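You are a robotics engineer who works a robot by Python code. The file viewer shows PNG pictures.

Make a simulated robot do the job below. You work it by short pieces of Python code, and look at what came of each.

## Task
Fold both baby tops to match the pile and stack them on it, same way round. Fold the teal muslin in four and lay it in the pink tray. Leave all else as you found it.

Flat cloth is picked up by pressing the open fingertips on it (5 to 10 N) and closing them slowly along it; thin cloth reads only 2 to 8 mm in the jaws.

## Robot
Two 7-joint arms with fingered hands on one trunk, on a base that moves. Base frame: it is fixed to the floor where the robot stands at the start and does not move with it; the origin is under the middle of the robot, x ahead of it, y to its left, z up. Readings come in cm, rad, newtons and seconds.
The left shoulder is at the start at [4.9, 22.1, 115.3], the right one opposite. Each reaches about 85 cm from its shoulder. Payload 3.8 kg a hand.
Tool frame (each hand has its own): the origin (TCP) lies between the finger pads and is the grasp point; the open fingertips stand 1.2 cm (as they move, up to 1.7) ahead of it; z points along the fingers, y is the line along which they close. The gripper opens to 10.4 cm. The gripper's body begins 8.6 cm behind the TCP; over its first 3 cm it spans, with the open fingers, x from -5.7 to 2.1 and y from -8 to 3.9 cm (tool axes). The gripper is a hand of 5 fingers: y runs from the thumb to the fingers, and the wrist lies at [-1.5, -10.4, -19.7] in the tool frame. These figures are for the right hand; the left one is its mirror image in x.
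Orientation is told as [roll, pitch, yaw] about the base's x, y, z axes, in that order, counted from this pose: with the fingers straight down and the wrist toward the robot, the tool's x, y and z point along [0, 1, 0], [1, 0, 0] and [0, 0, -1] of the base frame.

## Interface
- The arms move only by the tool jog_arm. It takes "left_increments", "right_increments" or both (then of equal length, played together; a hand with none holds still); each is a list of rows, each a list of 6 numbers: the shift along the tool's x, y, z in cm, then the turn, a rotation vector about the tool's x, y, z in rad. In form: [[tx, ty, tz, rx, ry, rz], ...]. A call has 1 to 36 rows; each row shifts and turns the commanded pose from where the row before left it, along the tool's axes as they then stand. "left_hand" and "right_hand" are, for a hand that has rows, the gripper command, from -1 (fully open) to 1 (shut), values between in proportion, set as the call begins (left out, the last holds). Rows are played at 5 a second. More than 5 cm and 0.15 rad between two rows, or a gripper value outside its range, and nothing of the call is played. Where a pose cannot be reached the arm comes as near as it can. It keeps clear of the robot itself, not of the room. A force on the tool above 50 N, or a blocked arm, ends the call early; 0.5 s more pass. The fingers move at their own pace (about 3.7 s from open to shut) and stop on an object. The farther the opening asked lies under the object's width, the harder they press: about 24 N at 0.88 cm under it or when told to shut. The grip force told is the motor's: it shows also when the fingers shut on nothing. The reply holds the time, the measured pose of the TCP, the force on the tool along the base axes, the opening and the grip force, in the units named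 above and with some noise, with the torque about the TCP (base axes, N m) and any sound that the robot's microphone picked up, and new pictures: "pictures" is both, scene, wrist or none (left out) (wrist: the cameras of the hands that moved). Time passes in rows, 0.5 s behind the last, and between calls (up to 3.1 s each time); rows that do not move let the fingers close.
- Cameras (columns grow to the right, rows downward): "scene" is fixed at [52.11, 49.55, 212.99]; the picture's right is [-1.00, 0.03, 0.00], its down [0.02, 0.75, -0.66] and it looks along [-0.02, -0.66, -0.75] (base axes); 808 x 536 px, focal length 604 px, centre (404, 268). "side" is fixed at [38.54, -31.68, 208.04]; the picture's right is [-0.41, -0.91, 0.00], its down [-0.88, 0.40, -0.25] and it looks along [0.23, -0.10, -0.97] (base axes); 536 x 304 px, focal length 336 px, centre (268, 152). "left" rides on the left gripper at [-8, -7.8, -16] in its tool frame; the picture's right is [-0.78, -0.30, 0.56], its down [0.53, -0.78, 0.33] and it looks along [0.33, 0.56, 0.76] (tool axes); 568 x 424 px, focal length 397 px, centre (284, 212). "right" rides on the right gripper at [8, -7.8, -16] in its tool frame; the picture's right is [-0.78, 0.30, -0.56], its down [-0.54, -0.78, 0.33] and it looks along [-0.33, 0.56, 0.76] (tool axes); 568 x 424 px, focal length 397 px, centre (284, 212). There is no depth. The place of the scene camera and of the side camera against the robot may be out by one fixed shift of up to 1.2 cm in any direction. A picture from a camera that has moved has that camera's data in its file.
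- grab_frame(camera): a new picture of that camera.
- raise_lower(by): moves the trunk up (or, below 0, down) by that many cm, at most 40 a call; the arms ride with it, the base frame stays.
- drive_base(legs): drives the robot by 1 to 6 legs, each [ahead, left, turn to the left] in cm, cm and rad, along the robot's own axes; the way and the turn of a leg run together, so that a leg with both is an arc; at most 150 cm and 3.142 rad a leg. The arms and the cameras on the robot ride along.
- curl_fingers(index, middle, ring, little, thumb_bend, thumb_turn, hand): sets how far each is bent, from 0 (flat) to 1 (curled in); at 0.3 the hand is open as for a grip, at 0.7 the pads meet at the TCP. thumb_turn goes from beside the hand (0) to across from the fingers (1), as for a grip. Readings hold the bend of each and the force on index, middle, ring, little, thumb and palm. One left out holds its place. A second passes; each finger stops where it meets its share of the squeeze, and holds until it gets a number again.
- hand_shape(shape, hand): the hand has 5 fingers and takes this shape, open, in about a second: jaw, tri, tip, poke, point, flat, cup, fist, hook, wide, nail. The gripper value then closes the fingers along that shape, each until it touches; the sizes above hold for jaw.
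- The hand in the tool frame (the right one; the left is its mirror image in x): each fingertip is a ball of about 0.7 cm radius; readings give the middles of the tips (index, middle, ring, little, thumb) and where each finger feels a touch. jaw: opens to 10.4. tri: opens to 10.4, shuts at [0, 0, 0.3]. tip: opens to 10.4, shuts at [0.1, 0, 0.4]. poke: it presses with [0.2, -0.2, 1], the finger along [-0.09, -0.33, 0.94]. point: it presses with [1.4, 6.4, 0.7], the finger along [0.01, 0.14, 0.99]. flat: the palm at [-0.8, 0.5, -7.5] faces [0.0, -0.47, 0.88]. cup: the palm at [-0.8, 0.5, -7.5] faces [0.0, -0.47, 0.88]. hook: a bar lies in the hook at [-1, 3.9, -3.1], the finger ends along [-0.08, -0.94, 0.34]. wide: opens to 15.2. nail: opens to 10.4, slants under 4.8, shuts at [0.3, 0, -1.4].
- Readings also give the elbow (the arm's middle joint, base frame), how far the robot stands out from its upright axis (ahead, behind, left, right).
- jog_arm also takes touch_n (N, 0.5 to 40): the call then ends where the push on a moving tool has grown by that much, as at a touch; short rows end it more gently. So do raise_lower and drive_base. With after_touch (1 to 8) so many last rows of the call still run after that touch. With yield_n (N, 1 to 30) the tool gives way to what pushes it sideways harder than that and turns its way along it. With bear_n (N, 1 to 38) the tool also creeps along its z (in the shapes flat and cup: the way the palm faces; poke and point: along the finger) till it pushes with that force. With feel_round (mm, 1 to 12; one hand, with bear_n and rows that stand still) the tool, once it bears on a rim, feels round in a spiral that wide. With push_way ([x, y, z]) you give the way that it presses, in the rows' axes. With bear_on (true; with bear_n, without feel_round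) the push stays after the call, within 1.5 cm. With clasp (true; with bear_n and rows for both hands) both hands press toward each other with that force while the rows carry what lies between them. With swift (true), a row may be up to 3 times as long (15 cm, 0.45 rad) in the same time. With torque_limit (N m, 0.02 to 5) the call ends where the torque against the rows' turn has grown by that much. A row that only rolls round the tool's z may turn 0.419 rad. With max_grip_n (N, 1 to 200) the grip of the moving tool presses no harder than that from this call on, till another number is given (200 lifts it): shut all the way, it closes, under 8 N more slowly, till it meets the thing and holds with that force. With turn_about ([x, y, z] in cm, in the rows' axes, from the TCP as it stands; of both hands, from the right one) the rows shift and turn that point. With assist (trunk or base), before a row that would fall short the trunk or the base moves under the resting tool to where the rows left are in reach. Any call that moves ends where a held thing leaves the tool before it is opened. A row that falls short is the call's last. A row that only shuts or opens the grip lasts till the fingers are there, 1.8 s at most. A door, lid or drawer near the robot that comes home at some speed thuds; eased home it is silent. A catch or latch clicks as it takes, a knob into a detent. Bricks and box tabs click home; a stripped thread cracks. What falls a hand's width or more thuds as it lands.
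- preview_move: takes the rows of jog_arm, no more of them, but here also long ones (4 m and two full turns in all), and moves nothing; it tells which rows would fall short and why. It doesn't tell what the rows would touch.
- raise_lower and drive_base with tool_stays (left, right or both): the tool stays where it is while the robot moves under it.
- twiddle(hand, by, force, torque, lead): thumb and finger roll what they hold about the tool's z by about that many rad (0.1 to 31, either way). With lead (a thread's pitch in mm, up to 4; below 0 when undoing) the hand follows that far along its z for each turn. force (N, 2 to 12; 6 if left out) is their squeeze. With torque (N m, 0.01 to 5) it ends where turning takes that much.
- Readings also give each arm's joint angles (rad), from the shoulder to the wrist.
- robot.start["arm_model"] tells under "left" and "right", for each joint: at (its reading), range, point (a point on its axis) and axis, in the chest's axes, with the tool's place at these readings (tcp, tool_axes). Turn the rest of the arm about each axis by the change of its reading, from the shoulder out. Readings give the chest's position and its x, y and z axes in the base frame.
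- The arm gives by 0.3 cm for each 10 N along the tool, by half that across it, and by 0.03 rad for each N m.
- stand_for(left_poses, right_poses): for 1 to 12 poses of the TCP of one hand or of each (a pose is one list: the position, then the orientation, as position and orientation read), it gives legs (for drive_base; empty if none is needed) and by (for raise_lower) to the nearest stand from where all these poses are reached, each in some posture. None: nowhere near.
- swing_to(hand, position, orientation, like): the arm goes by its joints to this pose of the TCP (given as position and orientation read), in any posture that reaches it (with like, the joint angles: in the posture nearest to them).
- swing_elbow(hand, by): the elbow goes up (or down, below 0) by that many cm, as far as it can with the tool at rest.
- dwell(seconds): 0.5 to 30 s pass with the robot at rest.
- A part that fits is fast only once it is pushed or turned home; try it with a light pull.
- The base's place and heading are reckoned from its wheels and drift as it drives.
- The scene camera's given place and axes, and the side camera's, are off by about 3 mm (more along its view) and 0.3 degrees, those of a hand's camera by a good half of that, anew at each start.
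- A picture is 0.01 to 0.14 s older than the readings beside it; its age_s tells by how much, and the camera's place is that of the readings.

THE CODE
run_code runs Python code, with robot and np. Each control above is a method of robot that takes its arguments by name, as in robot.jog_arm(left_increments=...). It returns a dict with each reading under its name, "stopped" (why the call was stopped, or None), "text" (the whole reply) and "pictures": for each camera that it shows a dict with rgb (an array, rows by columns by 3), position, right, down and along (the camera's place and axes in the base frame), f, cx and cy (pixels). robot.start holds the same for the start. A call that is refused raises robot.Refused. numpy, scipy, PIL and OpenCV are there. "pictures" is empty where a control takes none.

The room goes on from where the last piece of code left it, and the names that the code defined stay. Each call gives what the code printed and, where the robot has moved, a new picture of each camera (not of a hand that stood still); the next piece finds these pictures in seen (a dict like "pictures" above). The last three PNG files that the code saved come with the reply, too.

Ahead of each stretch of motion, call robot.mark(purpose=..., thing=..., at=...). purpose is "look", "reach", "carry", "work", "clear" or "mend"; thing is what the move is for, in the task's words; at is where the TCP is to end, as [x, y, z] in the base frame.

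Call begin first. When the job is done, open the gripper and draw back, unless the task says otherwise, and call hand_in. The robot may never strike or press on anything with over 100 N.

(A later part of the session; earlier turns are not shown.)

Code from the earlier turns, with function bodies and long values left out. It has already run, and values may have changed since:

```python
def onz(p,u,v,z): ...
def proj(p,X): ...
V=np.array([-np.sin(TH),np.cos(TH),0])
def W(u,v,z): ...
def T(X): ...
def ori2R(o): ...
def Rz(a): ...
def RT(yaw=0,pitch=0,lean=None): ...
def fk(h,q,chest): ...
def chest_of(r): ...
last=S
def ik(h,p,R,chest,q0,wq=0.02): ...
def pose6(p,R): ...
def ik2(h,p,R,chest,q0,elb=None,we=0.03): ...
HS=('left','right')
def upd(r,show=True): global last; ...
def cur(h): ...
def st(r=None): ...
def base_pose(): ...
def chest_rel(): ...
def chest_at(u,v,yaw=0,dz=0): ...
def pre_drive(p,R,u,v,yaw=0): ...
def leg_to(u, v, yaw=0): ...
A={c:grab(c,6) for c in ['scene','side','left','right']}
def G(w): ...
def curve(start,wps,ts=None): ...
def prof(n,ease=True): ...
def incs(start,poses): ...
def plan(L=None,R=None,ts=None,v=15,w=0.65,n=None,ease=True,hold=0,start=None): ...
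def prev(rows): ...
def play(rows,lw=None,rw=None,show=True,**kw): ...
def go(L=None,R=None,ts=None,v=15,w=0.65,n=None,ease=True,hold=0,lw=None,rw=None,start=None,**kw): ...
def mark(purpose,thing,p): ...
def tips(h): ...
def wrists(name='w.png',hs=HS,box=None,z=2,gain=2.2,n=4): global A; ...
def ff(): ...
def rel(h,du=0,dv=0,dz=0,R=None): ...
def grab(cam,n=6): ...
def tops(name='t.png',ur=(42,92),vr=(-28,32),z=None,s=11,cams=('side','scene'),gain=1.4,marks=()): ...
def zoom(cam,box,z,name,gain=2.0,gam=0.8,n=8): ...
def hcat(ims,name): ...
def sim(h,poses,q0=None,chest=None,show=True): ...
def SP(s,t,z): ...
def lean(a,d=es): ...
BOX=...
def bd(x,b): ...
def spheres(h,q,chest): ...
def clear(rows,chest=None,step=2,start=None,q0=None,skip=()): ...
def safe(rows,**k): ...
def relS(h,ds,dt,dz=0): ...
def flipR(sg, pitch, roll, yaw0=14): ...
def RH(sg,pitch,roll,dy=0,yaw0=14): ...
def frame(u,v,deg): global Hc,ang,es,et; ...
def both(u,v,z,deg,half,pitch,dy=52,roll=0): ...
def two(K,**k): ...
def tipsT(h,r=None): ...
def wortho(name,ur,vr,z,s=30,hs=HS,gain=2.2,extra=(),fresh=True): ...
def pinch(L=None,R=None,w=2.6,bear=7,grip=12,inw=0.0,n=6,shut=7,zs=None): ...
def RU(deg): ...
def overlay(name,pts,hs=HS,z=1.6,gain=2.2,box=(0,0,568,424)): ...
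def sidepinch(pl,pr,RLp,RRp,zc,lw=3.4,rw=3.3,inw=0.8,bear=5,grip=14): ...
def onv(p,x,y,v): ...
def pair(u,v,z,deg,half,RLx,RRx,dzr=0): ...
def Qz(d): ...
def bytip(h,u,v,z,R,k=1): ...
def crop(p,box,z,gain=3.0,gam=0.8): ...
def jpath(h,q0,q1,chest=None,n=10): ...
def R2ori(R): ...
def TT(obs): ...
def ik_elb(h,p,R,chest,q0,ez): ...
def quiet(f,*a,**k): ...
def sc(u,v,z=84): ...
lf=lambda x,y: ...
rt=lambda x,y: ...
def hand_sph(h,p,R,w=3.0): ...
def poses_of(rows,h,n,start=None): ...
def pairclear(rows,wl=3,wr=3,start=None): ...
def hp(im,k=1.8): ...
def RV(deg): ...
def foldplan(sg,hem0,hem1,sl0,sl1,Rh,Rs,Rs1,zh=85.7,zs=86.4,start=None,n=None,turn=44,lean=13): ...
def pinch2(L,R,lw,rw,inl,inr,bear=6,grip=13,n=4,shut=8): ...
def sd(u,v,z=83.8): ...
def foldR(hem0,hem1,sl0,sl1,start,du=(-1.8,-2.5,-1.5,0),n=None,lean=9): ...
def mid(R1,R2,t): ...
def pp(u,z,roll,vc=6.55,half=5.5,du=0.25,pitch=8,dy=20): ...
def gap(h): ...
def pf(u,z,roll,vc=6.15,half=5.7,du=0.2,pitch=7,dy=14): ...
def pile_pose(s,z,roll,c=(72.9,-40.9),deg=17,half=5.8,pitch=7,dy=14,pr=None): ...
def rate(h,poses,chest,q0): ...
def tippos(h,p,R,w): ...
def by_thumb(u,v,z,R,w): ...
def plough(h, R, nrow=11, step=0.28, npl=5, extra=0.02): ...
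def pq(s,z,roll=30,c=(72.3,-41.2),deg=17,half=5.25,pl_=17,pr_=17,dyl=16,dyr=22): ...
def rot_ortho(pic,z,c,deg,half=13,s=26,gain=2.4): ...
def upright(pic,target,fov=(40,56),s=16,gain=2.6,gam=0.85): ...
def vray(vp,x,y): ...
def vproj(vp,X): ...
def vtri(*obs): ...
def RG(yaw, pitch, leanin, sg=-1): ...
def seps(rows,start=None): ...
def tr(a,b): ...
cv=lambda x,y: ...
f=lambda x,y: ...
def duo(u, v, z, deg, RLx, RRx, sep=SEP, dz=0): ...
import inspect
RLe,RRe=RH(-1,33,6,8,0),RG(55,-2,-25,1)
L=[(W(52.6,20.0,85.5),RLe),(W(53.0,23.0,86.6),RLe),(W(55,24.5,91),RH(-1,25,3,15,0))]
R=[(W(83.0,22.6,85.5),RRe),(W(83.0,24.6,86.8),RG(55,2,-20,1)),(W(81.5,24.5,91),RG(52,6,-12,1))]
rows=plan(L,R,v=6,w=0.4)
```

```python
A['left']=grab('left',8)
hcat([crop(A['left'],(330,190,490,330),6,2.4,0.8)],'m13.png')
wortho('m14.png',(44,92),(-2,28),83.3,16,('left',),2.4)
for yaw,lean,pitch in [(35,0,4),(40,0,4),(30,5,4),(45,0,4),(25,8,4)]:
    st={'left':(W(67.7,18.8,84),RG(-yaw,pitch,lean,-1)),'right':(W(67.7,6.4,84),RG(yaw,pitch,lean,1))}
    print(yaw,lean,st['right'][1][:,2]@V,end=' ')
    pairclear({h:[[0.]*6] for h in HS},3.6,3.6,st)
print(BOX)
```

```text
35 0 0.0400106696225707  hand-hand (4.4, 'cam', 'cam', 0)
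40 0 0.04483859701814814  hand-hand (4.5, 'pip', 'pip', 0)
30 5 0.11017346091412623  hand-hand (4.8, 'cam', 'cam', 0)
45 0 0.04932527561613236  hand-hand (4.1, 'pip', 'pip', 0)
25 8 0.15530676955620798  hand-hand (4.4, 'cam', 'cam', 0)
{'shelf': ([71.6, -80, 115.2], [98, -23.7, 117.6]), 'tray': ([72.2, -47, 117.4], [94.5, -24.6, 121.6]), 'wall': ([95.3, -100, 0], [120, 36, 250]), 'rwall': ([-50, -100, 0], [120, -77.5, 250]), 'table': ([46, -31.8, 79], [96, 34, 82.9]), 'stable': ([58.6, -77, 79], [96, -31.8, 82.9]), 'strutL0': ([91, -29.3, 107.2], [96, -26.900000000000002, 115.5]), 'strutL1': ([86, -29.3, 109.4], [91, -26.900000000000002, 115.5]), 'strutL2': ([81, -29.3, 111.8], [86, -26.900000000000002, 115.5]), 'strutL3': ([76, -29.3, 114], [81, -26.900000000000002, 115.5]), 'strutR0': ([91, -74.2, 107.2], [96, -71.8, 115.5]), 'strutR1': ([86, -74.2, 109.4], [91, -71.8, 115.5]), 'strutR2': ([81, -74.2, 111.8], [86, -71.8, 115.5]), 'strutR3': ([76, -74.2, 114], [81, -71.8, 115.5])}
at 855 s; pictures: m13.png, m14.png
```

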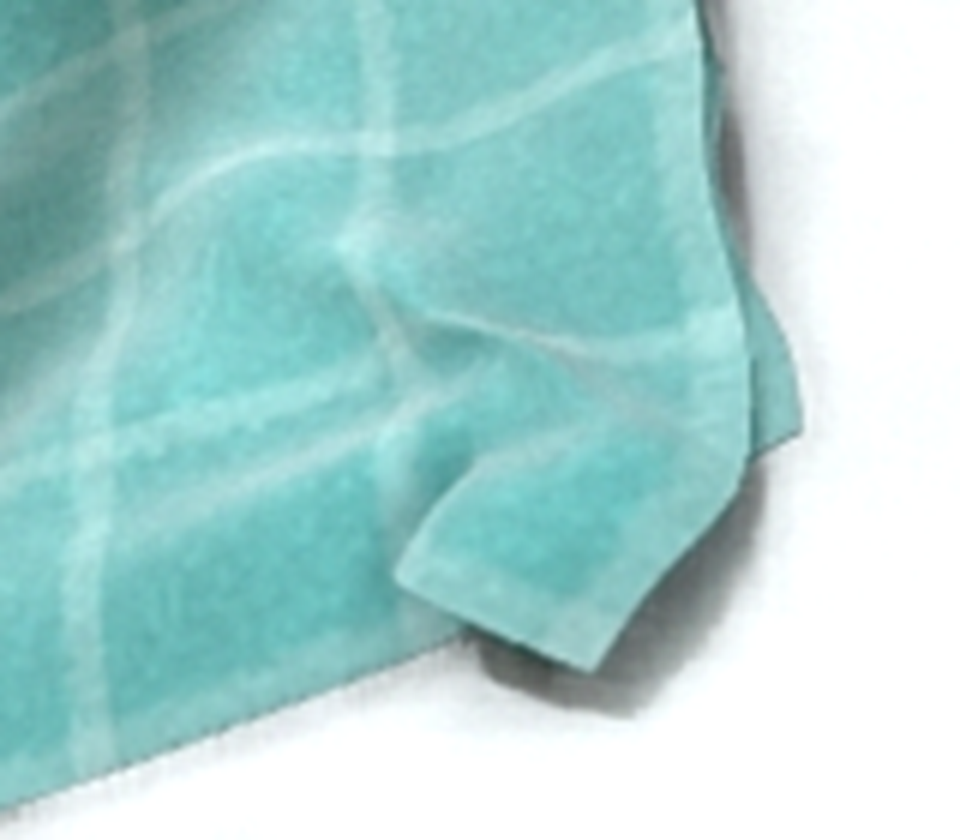

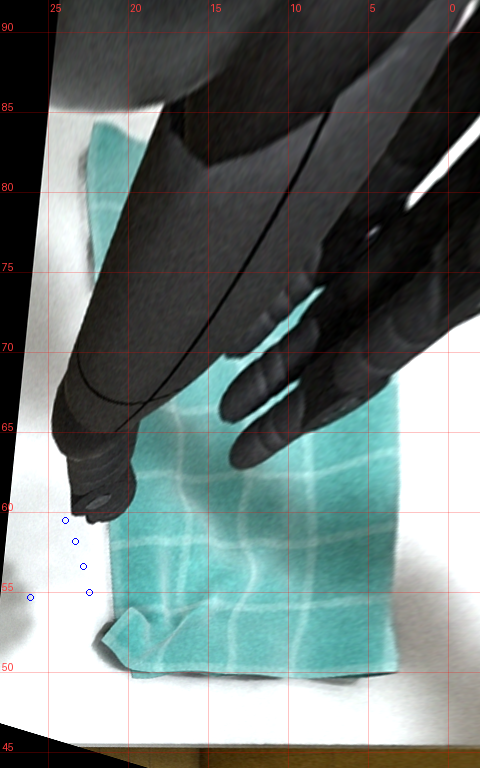

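```python
RLm,RRm=RG(-35,4,0,-1),RG(35,4,0,1)
L=[(W(57.5,24,92),mid(cur('left')[1],RLm,0.4)),(W(63.5,20.8,91),mid(cur('left')[1],RLm,0.85)),(W(66.6,18.6,87.2),RLm)]
R=[(W(76.5,14.5,92.5),mid(cur('right')[1],RRm,0.45)),(W(69.5,7.6,91),mid(cur('right')[1],RRm,0.9)),(W(67.2,6.4,87.2),RRm)]
rows=plan(L,R,v=12,w=0.5,hold=1)
ok=safe(rows,skip=('table',));d=pairclear(rows,3.4,3.4)
if ok and d>2:
    mark('reach','teal muslin',W(67.2,6.4,84))
    play(rows,lw=3.4,rw=3.4)
    print(tipsT('left'),tipsT('right'))
    wortho('m15.png',(52,88),(-2,28),83.3,18,HS,2.4)
    wrists('m16.png',z=1.5,box=(0,0,568,424))
```

```text
clearance left {} ikerr 0.0
 clearance right {} ikerr 0.0
preview 19 rows: every row is in reach
left fingertips at the last pose, as now bent (base frame): [[69.9, 4.4, 86.9], [71.1, 5.6, 86.9], [72.3, 6.8, 87.3], [73.5, 7.7, 88.5], [67.4, 7.8, 86.7]]
right fingertips at the last pose, as now bent (base frame): [[68.8, -4.4, 86.8], [69.5, -6.0, 86.8], [70.3, -7.5, 87.2], [71.0, -8.8, 88.4], [65.4, -6.7, 86.7]]
 hand-hand (4.3, 'cam', 'cam', 18)
Traceback (most recent call last):
  File "code297", line 9, in <module>
    play(rows,lw=3.4,rw=3.4)
    ~~~~^^^^^^^^^^^^^^^^^^^^
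  File "code12", line 47, in play
    r=upd(robot.jog_arm(**a,**kw),show and i+m>=n)
  File "code9", line 7, in upd
    if show: st(r)
             ~~^^^
TypeError: 'dict' object is not callable
at 859 s; pictures: scene, right, left, side
```

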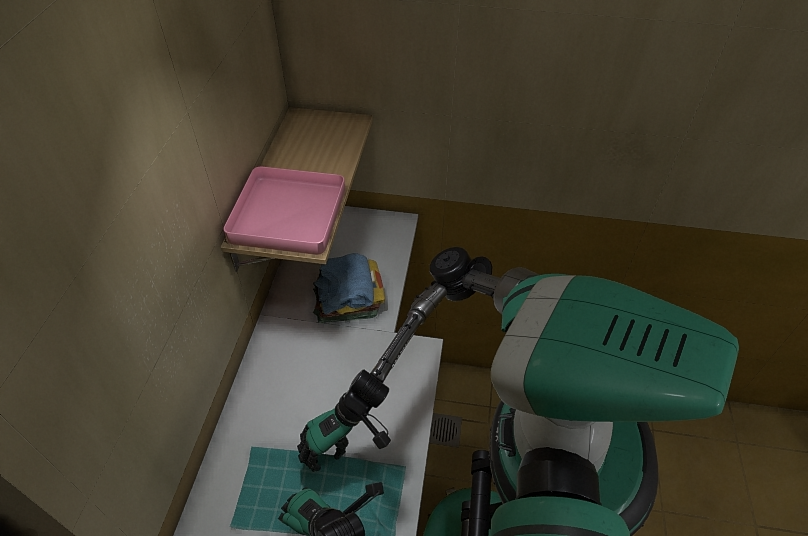

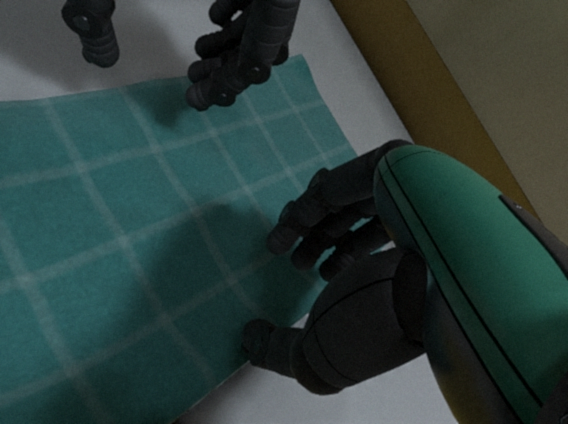

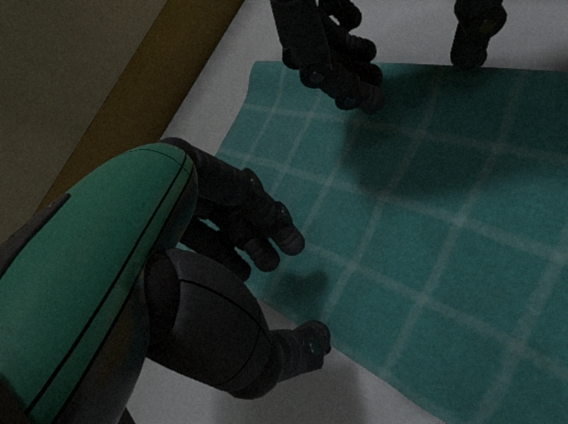

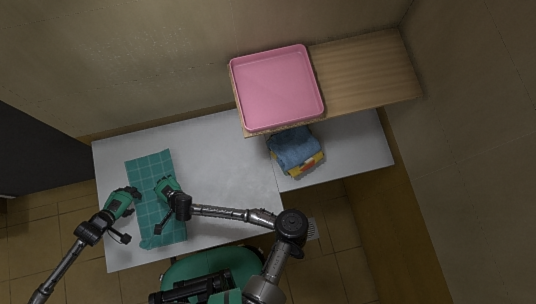

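```python
print(list(last.keys()))
def st(r):
    print('t',r.get('time'),'stopped',r['stopped'])
    for h in HS:
        print('  ',h[0].upper(),'uvz',T(np.array(r[h+'_position'])).round(2) if h+'_position' in r else T(cur(h)[0]),'F',r.get(h+'_force'),'w',r.get(h+'_grip_width'),'q',np.round(r[h+'_joint angles'],2),'elb',T(np.array(r[h+'_elbow'])).round(0) if h+'_elbow' in r else '')
st(last)
print(tipsT('left'),tipsT('right'))
wortho('m15.png',(52,88),(-2,28),83.3,18,HS,2.4)
wrists('m16.png',z=1.5,box=(0,0,568,424))
```

```text
['stopped', 'text', 'clock', 'left_position', 'left_orientation', 'left_wrist_force', 'left_moment', 'left_grip_width', 'left_grip_force', 'left_shape', 'left_bend', 'left_finger forces', 'left_fingertips', 'left_joint angles', 'left_elbow', 'right_position', 'right_orientation', 'right_wrist_force', 'right_moment', 'right_grip_width', 'right_grip_force', 'right_shape', 'right_bend', 'right_finger forces', 'right_fingertips', 'right_joint angles', 'right_elbow', 'trunk travel left (down, up)', 'robot x, y, heading', 'stands out', 'chest position', 'chest axes', 'pictures', 'arm_model', "left joints allow a turn about the tool's z of", "right joints allow a turn about the tool's z of", 'left_mean force', 'right_mean force', 'stopped in row 3 (left hand)', 'the right wrist leant on something, up to 15 N', 'stops so far', 'stopped in row 9 (right hand)', 'left_touch', 'right_touch', 'right_still pressing with', 'left_still pressing with']
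t None stopped None
   L uvz [66.56 18.67 87.16] F None w 3.13 q [ 0.48  0.81 -0.81  2.04  0.63 -1.    0.34] elb [ 35.  51. 104.]
   R uvz [67.2   6.46 87.12] F None w 3.25 q [ 1.01  0.75 -1.41  1.95  0.59 -0.91  0.75] elb [ 44. -31. 110.]
[array([68.22, 16.82, 86.92]), array([69.18, 18.26, 86.91]), array([70.24, 19.5 , 87.32]), array([71.19, 20.74, 88.53]), array([64.61, 20.05, 86.66])] [array([68.84,  8.32, 86.84]), array([69.91,  6.94, 86.83]), array([70.84,  5.63, 87.21]), array([71.85,  4.44, 88.43]), array([65.22,  5.05, 86.66])]
at 859 s; pictures: m15.png, m16.png
```

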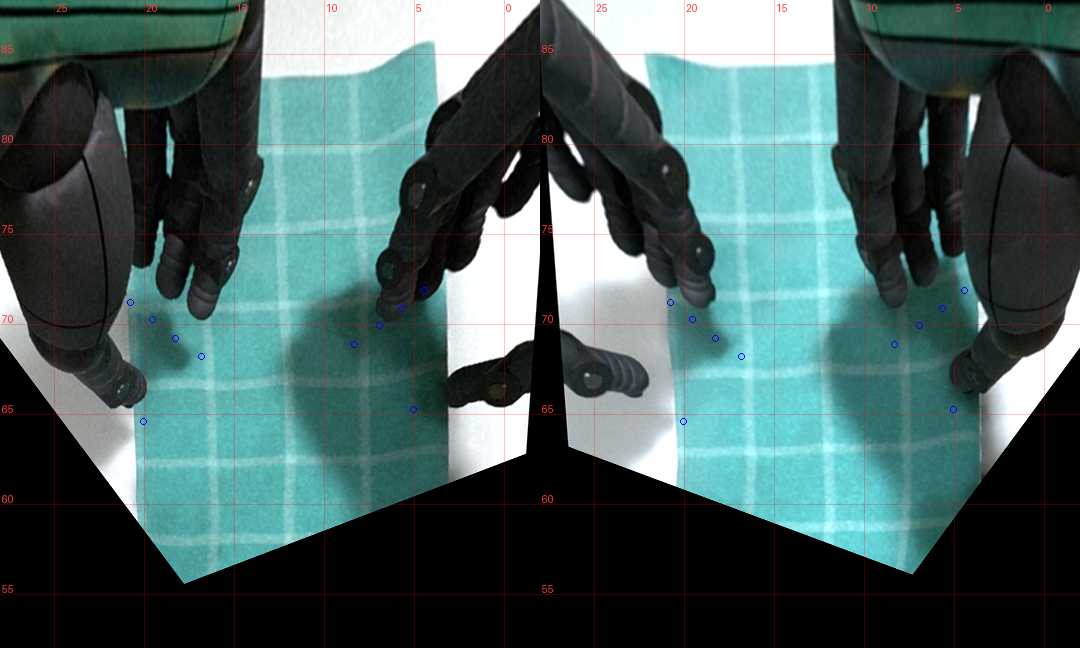

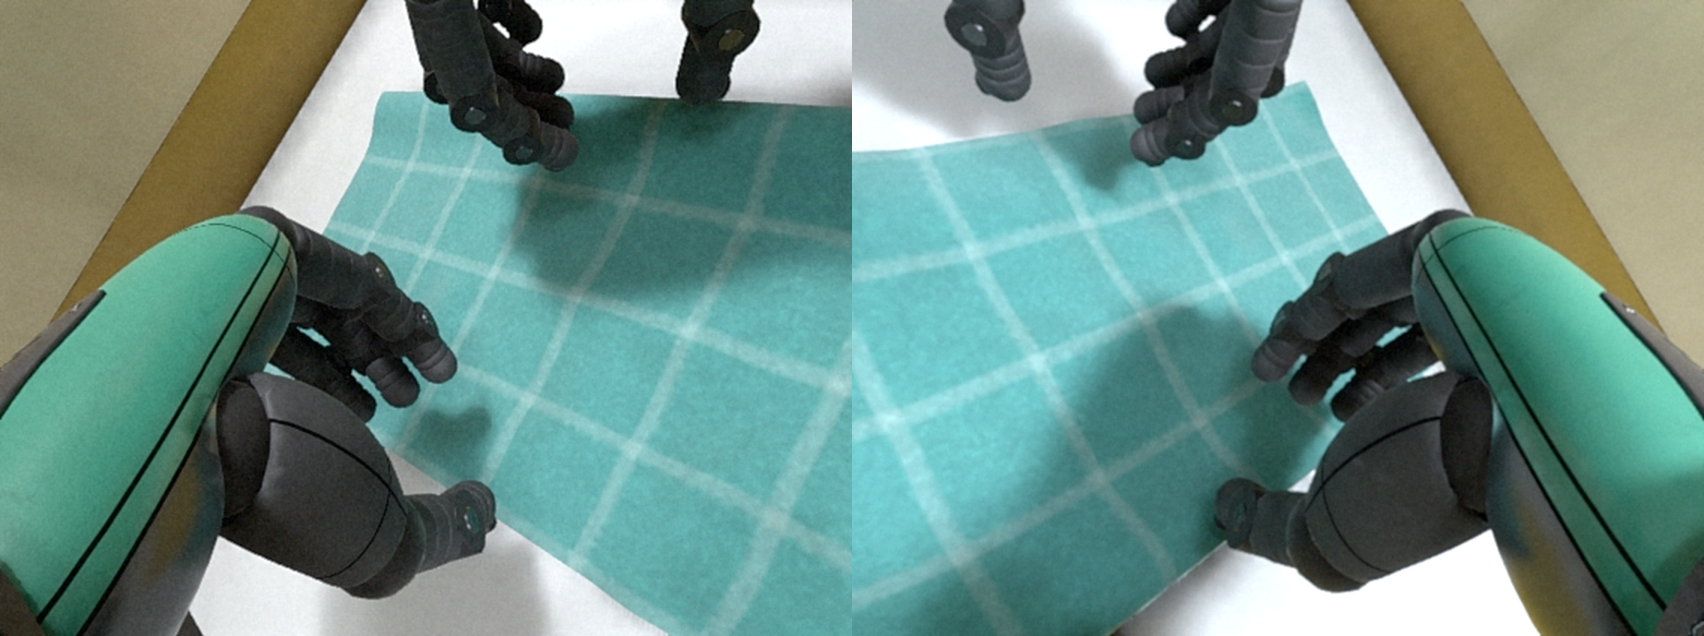

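```python
def st(r):
    r={**last,**r}
    print('t',r['clock'],'stopped',r['stopped'])
    for h in HS:
        print('  ',h[0].upper(),'uvz',T(np.array(r[h+'_position'])).round(2),'F',r[h+'_wrist_force'],'w',r[h+'_grip_width'],'g',r[h+'_grip_force'],'q',np.round(r[h+'_joint angles'],2),'elb',T(np.array(r[h+'_elbow'])).round(0))
mark('reach','teal muslin',W(67.3,6.15,84))
r=pinch(L=[(W(66.4,18.1,84.4),RLm)],R=[(W(67.3,6.15,84.3),RRm)],w=3.4,bear=7,grip=14,n=5,shut=9)
print({h:gap(h) for h in HS})
if not r['stopped']:
    mark('work','teal muslin',W(67.3,6.15,88.5))
    play(plan([(W(66.4,18.1,88.5),RLm)],[(W(67.3,6.15,88.5),RRm)],v=5,hold=1))
    print({h:gap(h) for h in HS})
    wrists('m17.png',z=1.5,box=(0,0,568,424))
    tops('m18.png',ur=(42,92),vr=(-8,34),z=83.3,s=14)
```

```text
contact {'left': (array([66.44, 18.01, 84.  ]), 3.32), 'right': (array([67.33,  6.25, 84.19]), 3.41)}
t 865.1 stopped None
   L uvz [66.53 17.89 83.88] F [0.9, -1.0, 6.9] w 0.0 g 13.7 q [ 0.44  0.77 -0.84  1.97  0.57 -0.92  0.33] elb [ 35.  50. 103.]
   R uvz [67.32  6.43 84.12] F [0.1, 2.0, 6.9] w 0.0 g 13.6 q [ 0.95  0.73 -1.42  1.89  0.52 -0.85  0.77] elb [ 43. -30. 109.]
{'left': (0.7, 13.7), 'right': (0.82, 13.6)}
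t 867.2 stopped None
   L uvz [66.39 18.25 88.09] F [0.3, -0.1, 0.1] w 0.0 g 3.0 q [ 0.49  0.8  -0.8   2.06  0.65 -1.03  0.34] elb [ 36.  51. 105.]
   R uvz [67.32  5.95 88.03] F [-0.3, 0.2, -1.1] w 0.0 g 2.8 q [ 1.01  0.76 -1.38  1.97  0.61 -0.93  0.74] elb [ 44. -31. 110.]
{'left': (0.71, 3.0), 'right': (0.78, 2.8)}
at 867 s; pictures: scene, right, left, side, m17.png, m18.png
```

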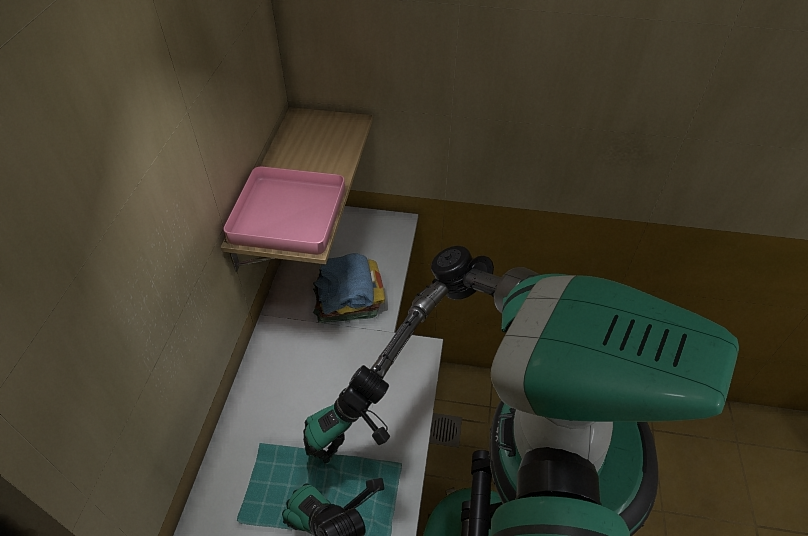

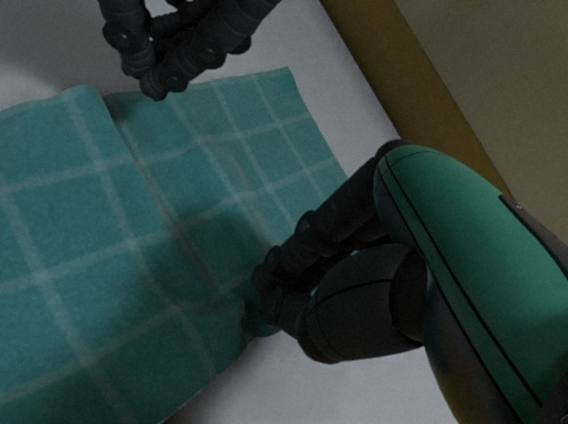

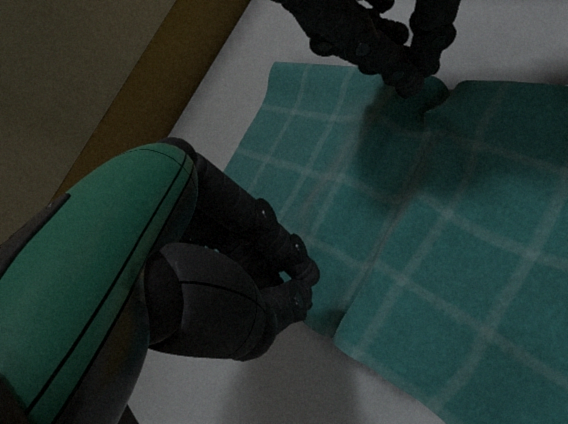

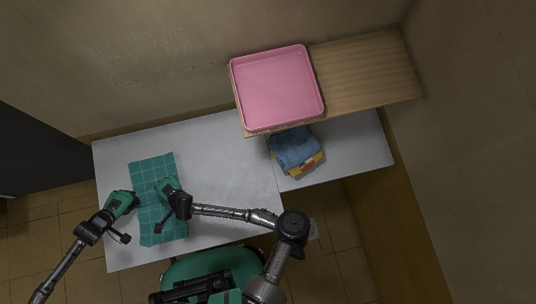

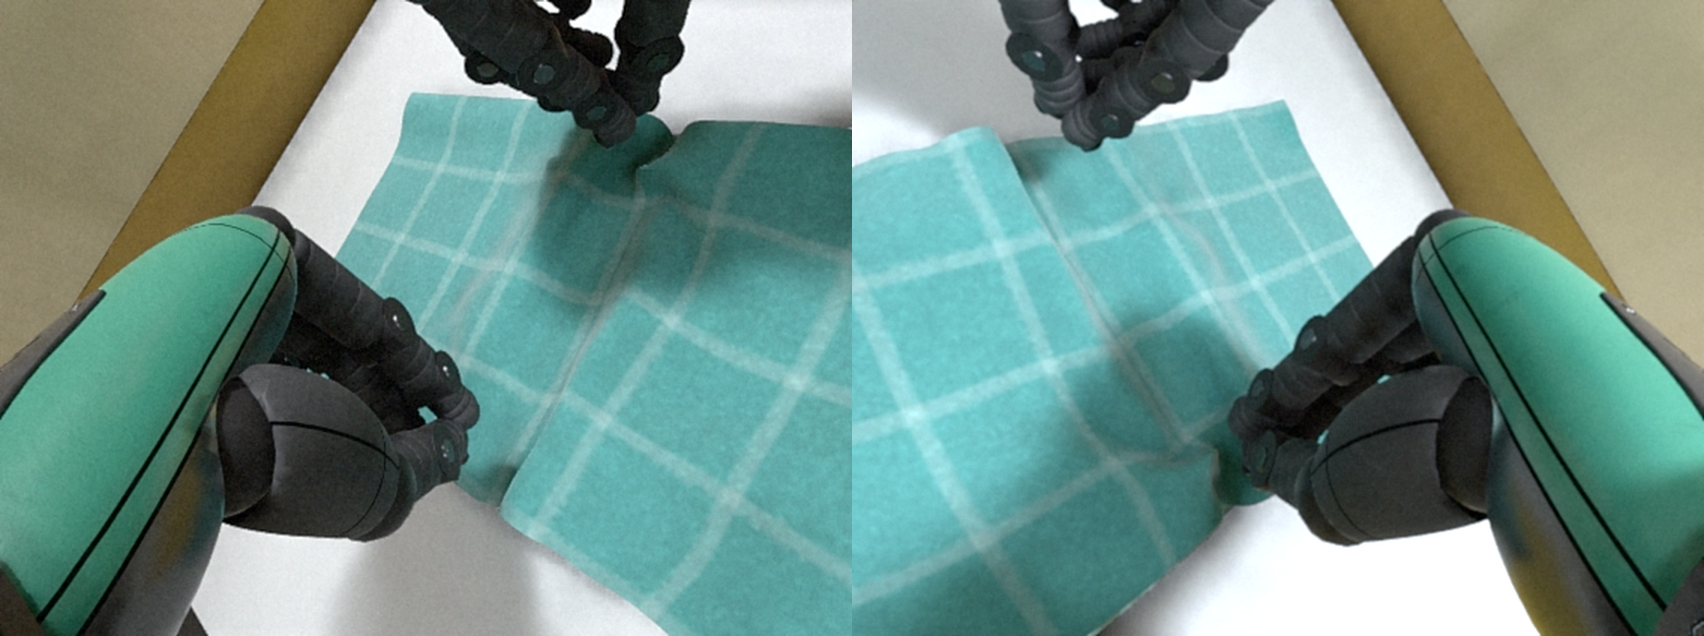

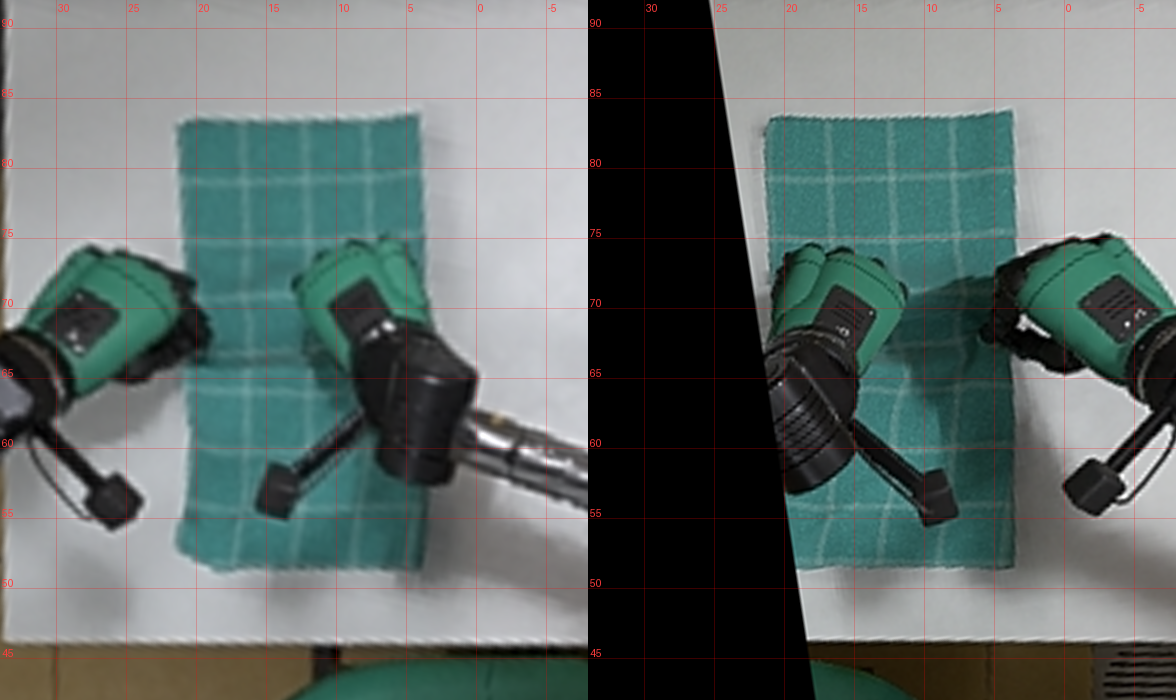

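```python
for h in HS: A[h]=grab(h,8)
hcat([crop(A['left'],(220,20,480,400),3,2.6,0.9),crop(A['right'],(60,40,320,400),3,2.4,0.9)],'m19.png')
wortho('m20.png',(52,88),(-2,28),83.5,18,HS,2.4)
```

```text
at 867 s; pictures: m19.png, m20.png
```

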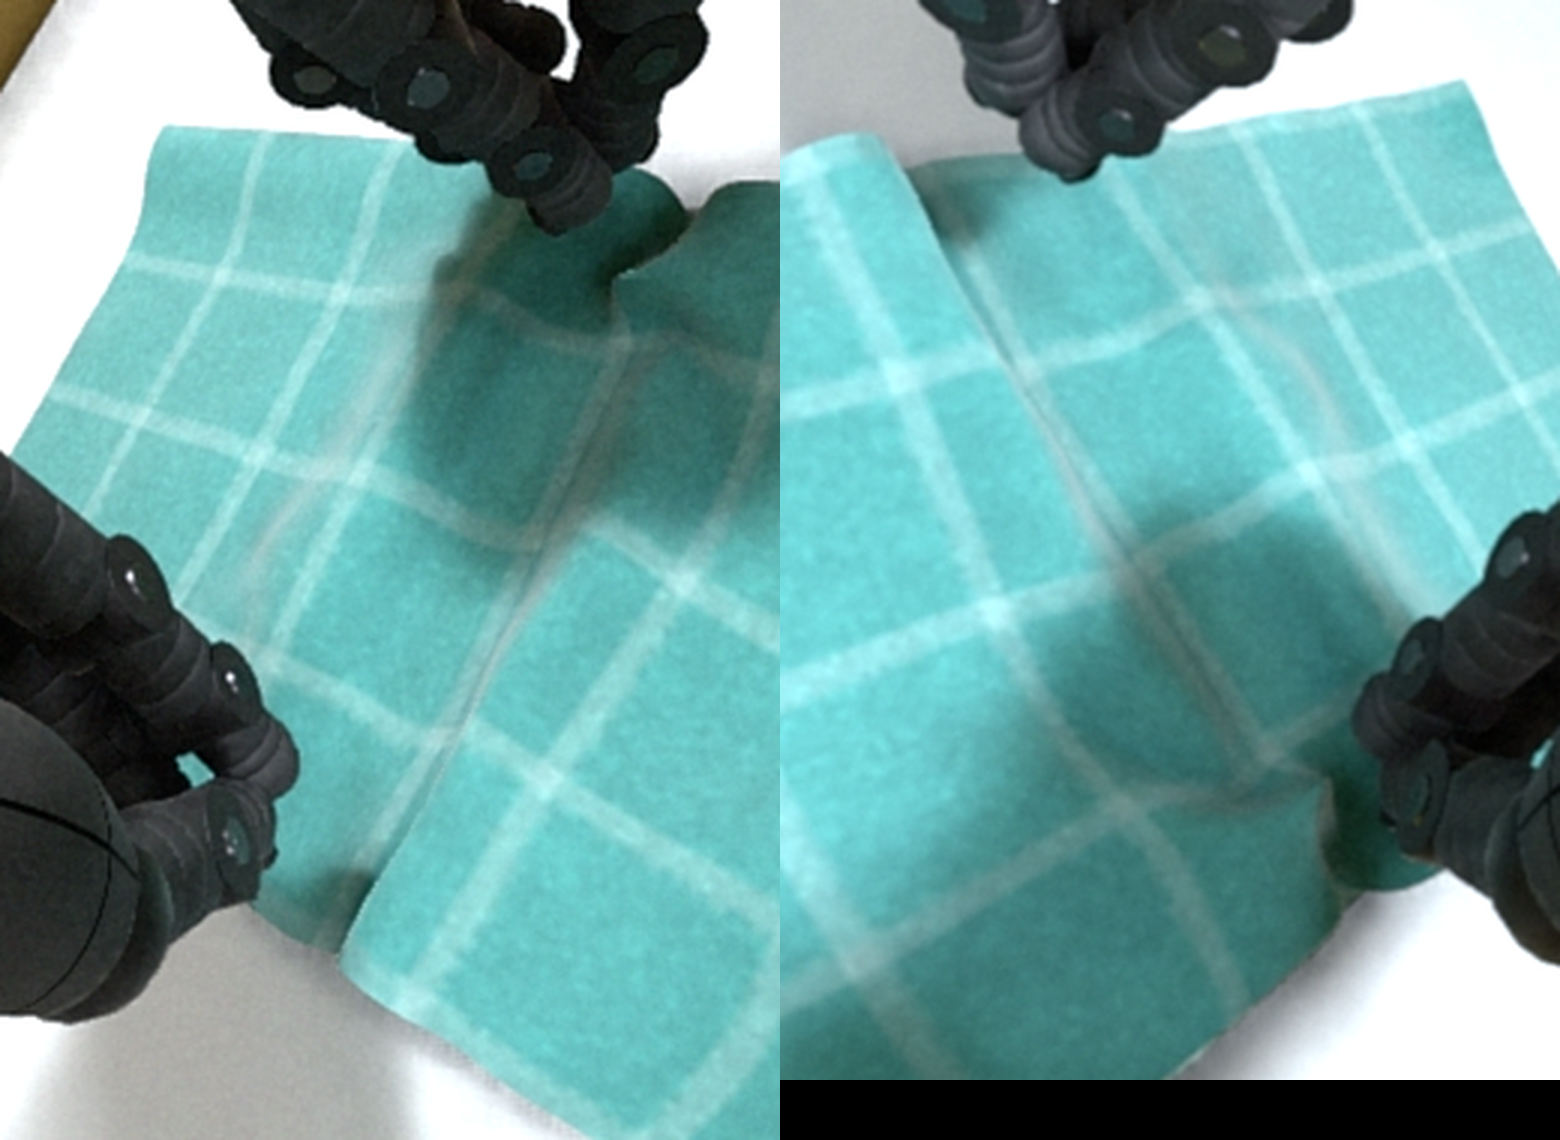

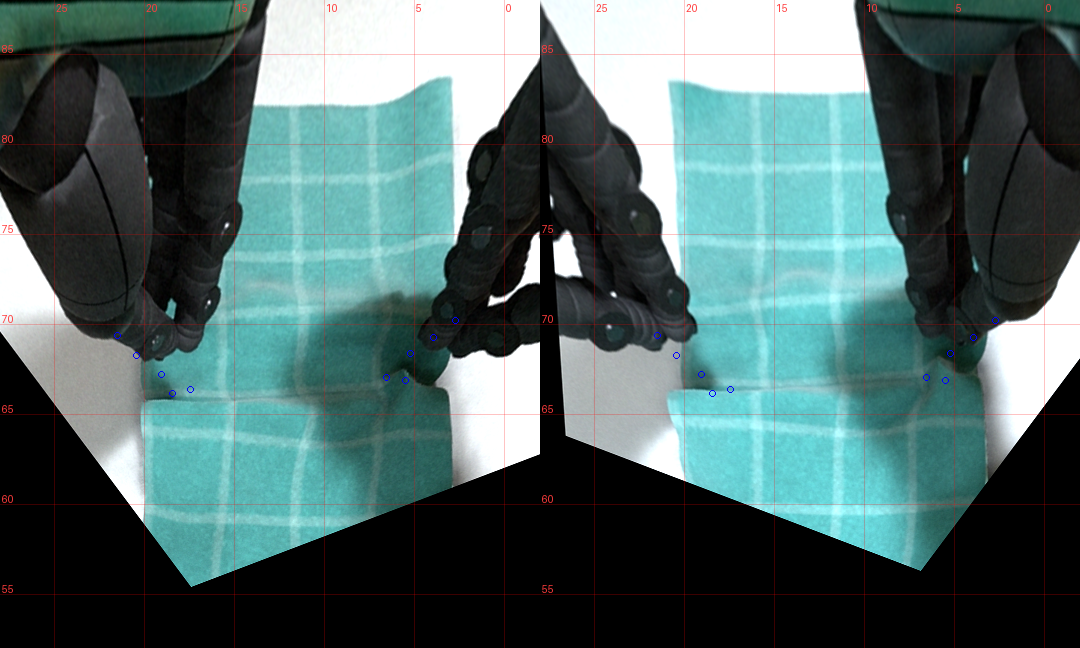

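```python
RLm,RRm=RG(-40,2.5,0,-1),RG(40,2.5,0,1)
L=[(W(73,18.1,89.3),mid(cur('left')[1],RLm,0.5)),(W(80.1,18.0,88.0),RLm)]
R=[(W(74,5.6,89.3),mid(cur('right')[1],RRm,0.5)),(W(80.9,5.1,88.0),RRm)]
rows=plan(L,R,v=10,w=0.5,hold=1)
ok=safe(rows,skip=('table',));d=pairclear(rows,4.6,4.6)
if ok and d>2:
    mark('mend','teal muslin',W(80.9,5.1,84))
    play(rows,lw=4.6,rw=4.6)
    print(tipsT('left'),tipsT('right'))
    wortho('m21.png',(66,90),(-2,26),83.4,24,HS,2.4)
    wrists('m22.png',z=1.5,box=(0,0,568,424))
```

```text
clearance left {} ikerr 0.0
 clearance right {} ikerr 0.0
preview 12 rows: every row is in reach
left fingertips at the last pose, as now bent (base frame): [[81.9, 2.4, 87.5], [83.0, 3.8, 87.6], [84.4, 4.8, 87.8], [85.7, 5.6, 89.2], [81.9, 3.5, 87.7]]
right fingertips at the last pose, as now bent (base frame): [[80.2, -9.0, 87.7], [81.4, -10.5, 87.6], [82.2, -11.9, 87.9], [83.1, -13.1, 89.2], [80.0, -10.2, 87.8]]
 hand-hand (4.4, 'cam', 'cam', 0)
t 870.0 stopped None
   L uvz [80.11 17.98 87.94] F [-0.1, 0.1, 0.4] w 4.65 g 0.0 q [ 0.81  0.52 -0.83  1.44  0.91 -1.   -0.09] elb [ 44.  43. 105.]
   R uvz [80.91  5.08 87.99] F [-0.4, 0.1, -0.7] w 4.56 g 0.0 q [ 1.17  0.52 -1.37  1.36  1.08 -0.77  0.17] elb [ 49. -25. 112.]
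[array([82.1 , 15.58, 87.63]), array([83.2 , 16.94, 87.73]), array([84.3 , 18.19, 88.11]), array([85.34, 19.23, 89.3 ]), array([77.7 , 19.89, 87.5 ])] [array([82.86,  7.51, 87.7 ]), array([83.89,  6.16, 87.75]), array([85.08,  4.91, 88.21]), array([86.09,  3.81, 89.36]), array([78.57,  3.04, 87.57])]
at 870 s; pictures: scene, right, left, side, m21.png, m22.png
```

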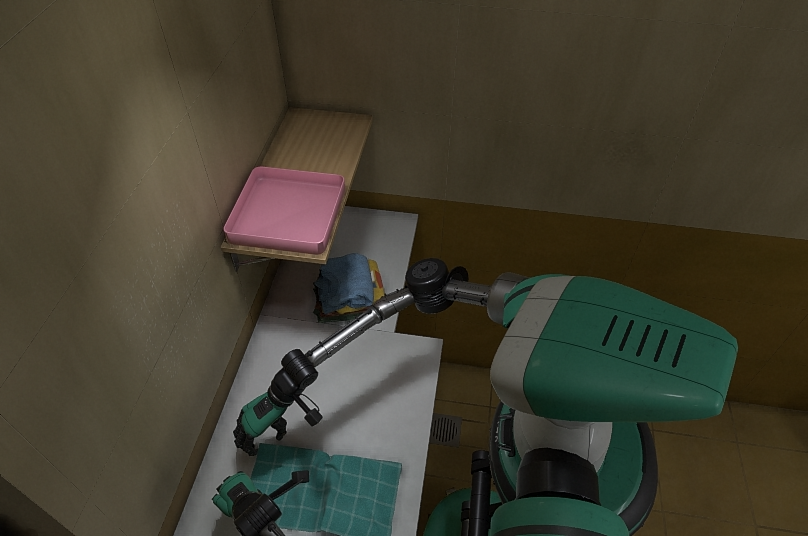

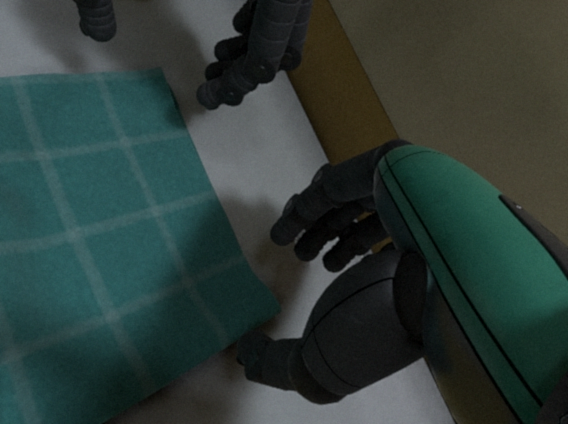

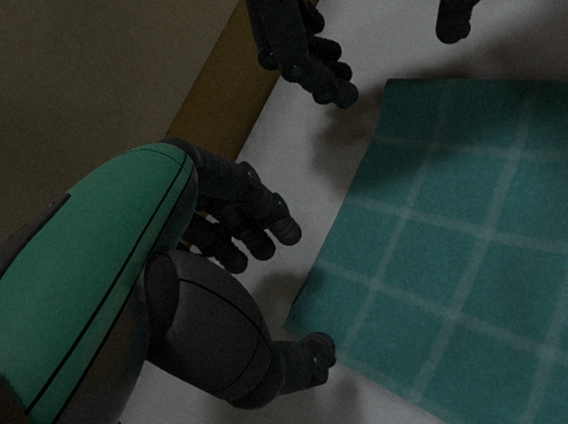

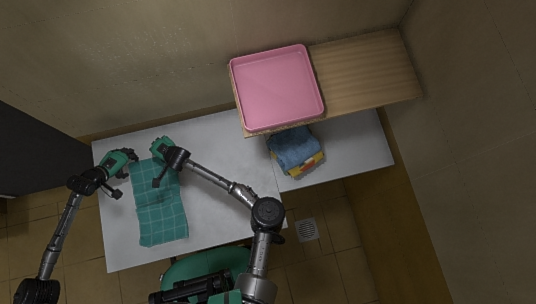

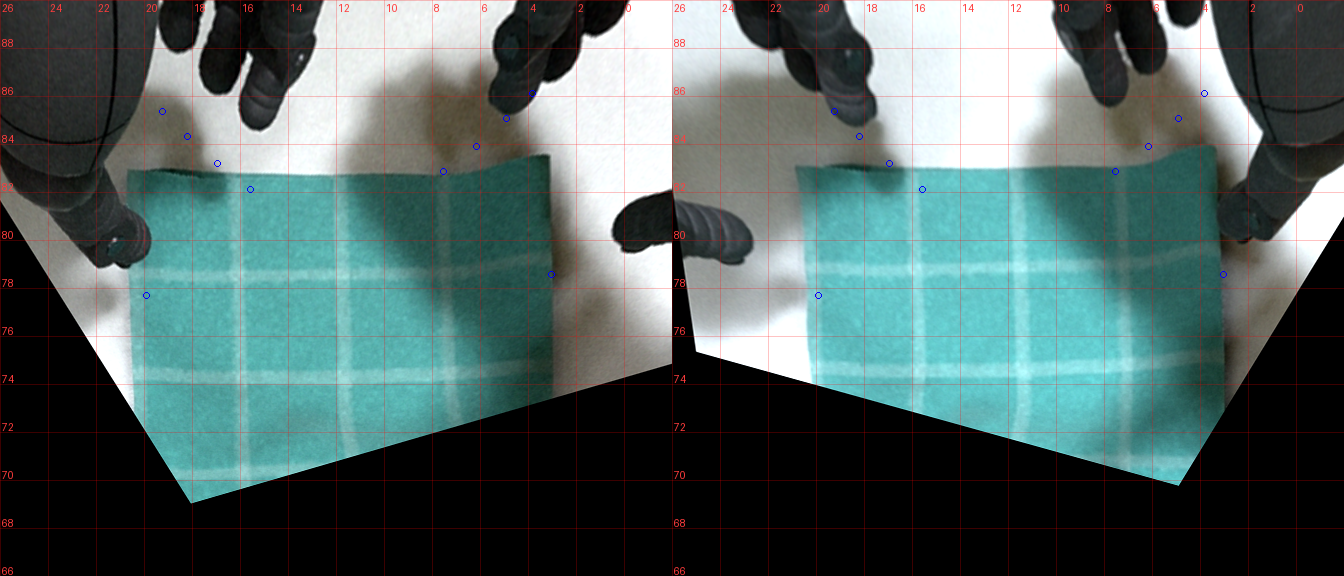

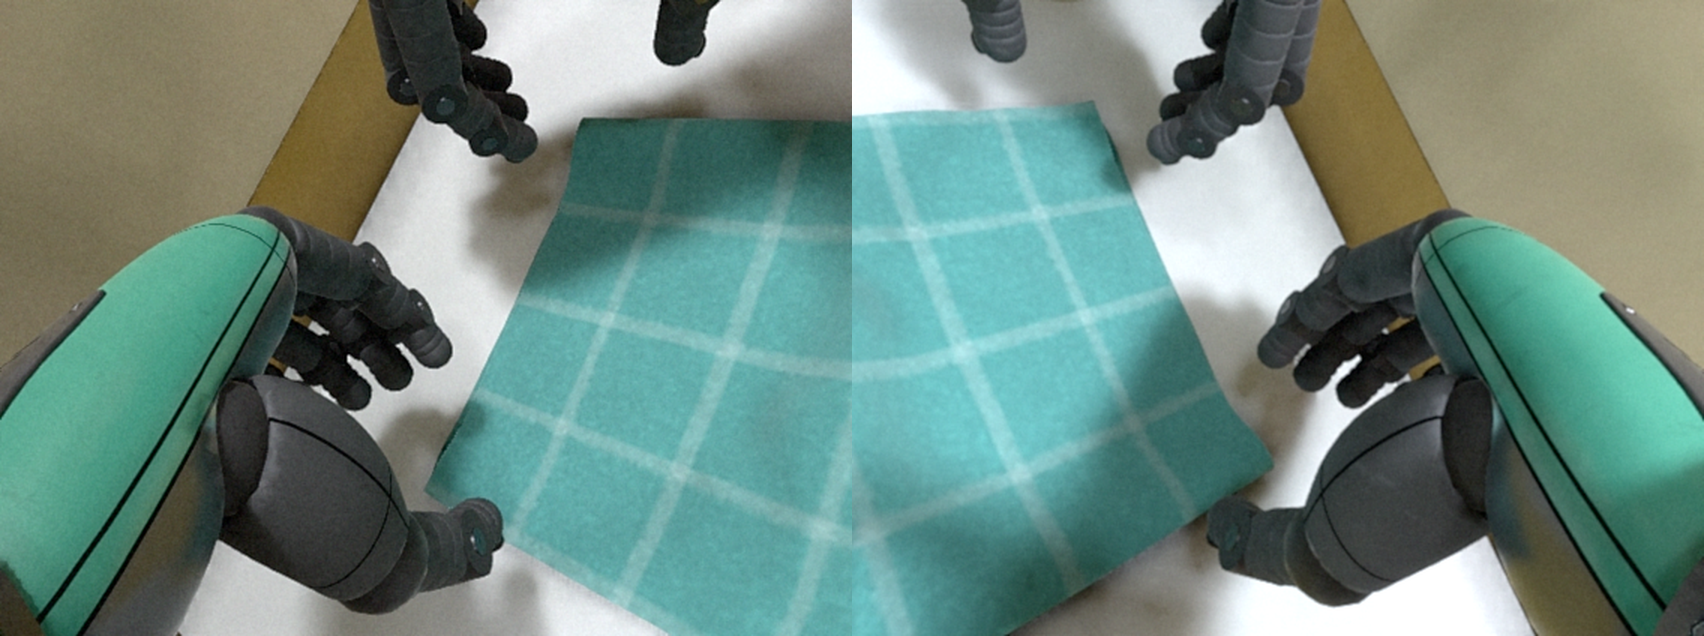

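```python
mark('reach','teal muslin',W(80.9,5.1,84))
r=play(plan([(W(80.6,17.9,84.3),RLm)],[(W(80.9,5.1,84.3),RRm)],n=5,hold=3),bear_n=7,show=False)
print('contact',{h:(T(cur(h)[0]),last[h+'_finger forces']) for h in HS},r['stopped'])
r=play({h:[[0.]*6]*12 for h in HS},lw=0,rw=0,bear_n=7,max_grip_n=7.5)
print({h:gap(h) for h in HS},[last[h+'_finger forces'] for h in HS])
wrists('m23.png',z=1.5,box=(0,0,568,424))
```

```text
contact {'left': (array([80.57, 17.84, 83.89]), [0.1, 0.0, 0.0, 0.1, 0.0, 0.0]), 'right': (array([80.91,  5.14, 83.88]), [0.1, 0.1, 0.0, 0.0, 9.4, 0.1])} None
t 876.6 stopped None
   L uvz [80.57 17.79 83.87] F [0.1, -0.1, 7.0] w 0.0 g 7.9 q [ 0.78  0.47 -0.85  1.33  0.91 -0.9  -0.16] elb [ 44.  42. 104.]
   R uvz [80.87  5.16 83.94] F [-1.0, -0.6, 8.2] w 0.0 g 7.6 q [ 1.11  0.47 -1.37  1.26  1.06 -0.7   0.13] elb [ 49. -24. 110.]
{'left': (0.66, 7.9), 'right': (1.41, 7.6)} [[0.0, 0.0, 0.0, 0.0, 0.0, 0.1], [0.0, 0.1, 0.0, 0.0, 5.0, 0.0]]
at 877 s; pictures: scene, right, left, side, m23.png
```

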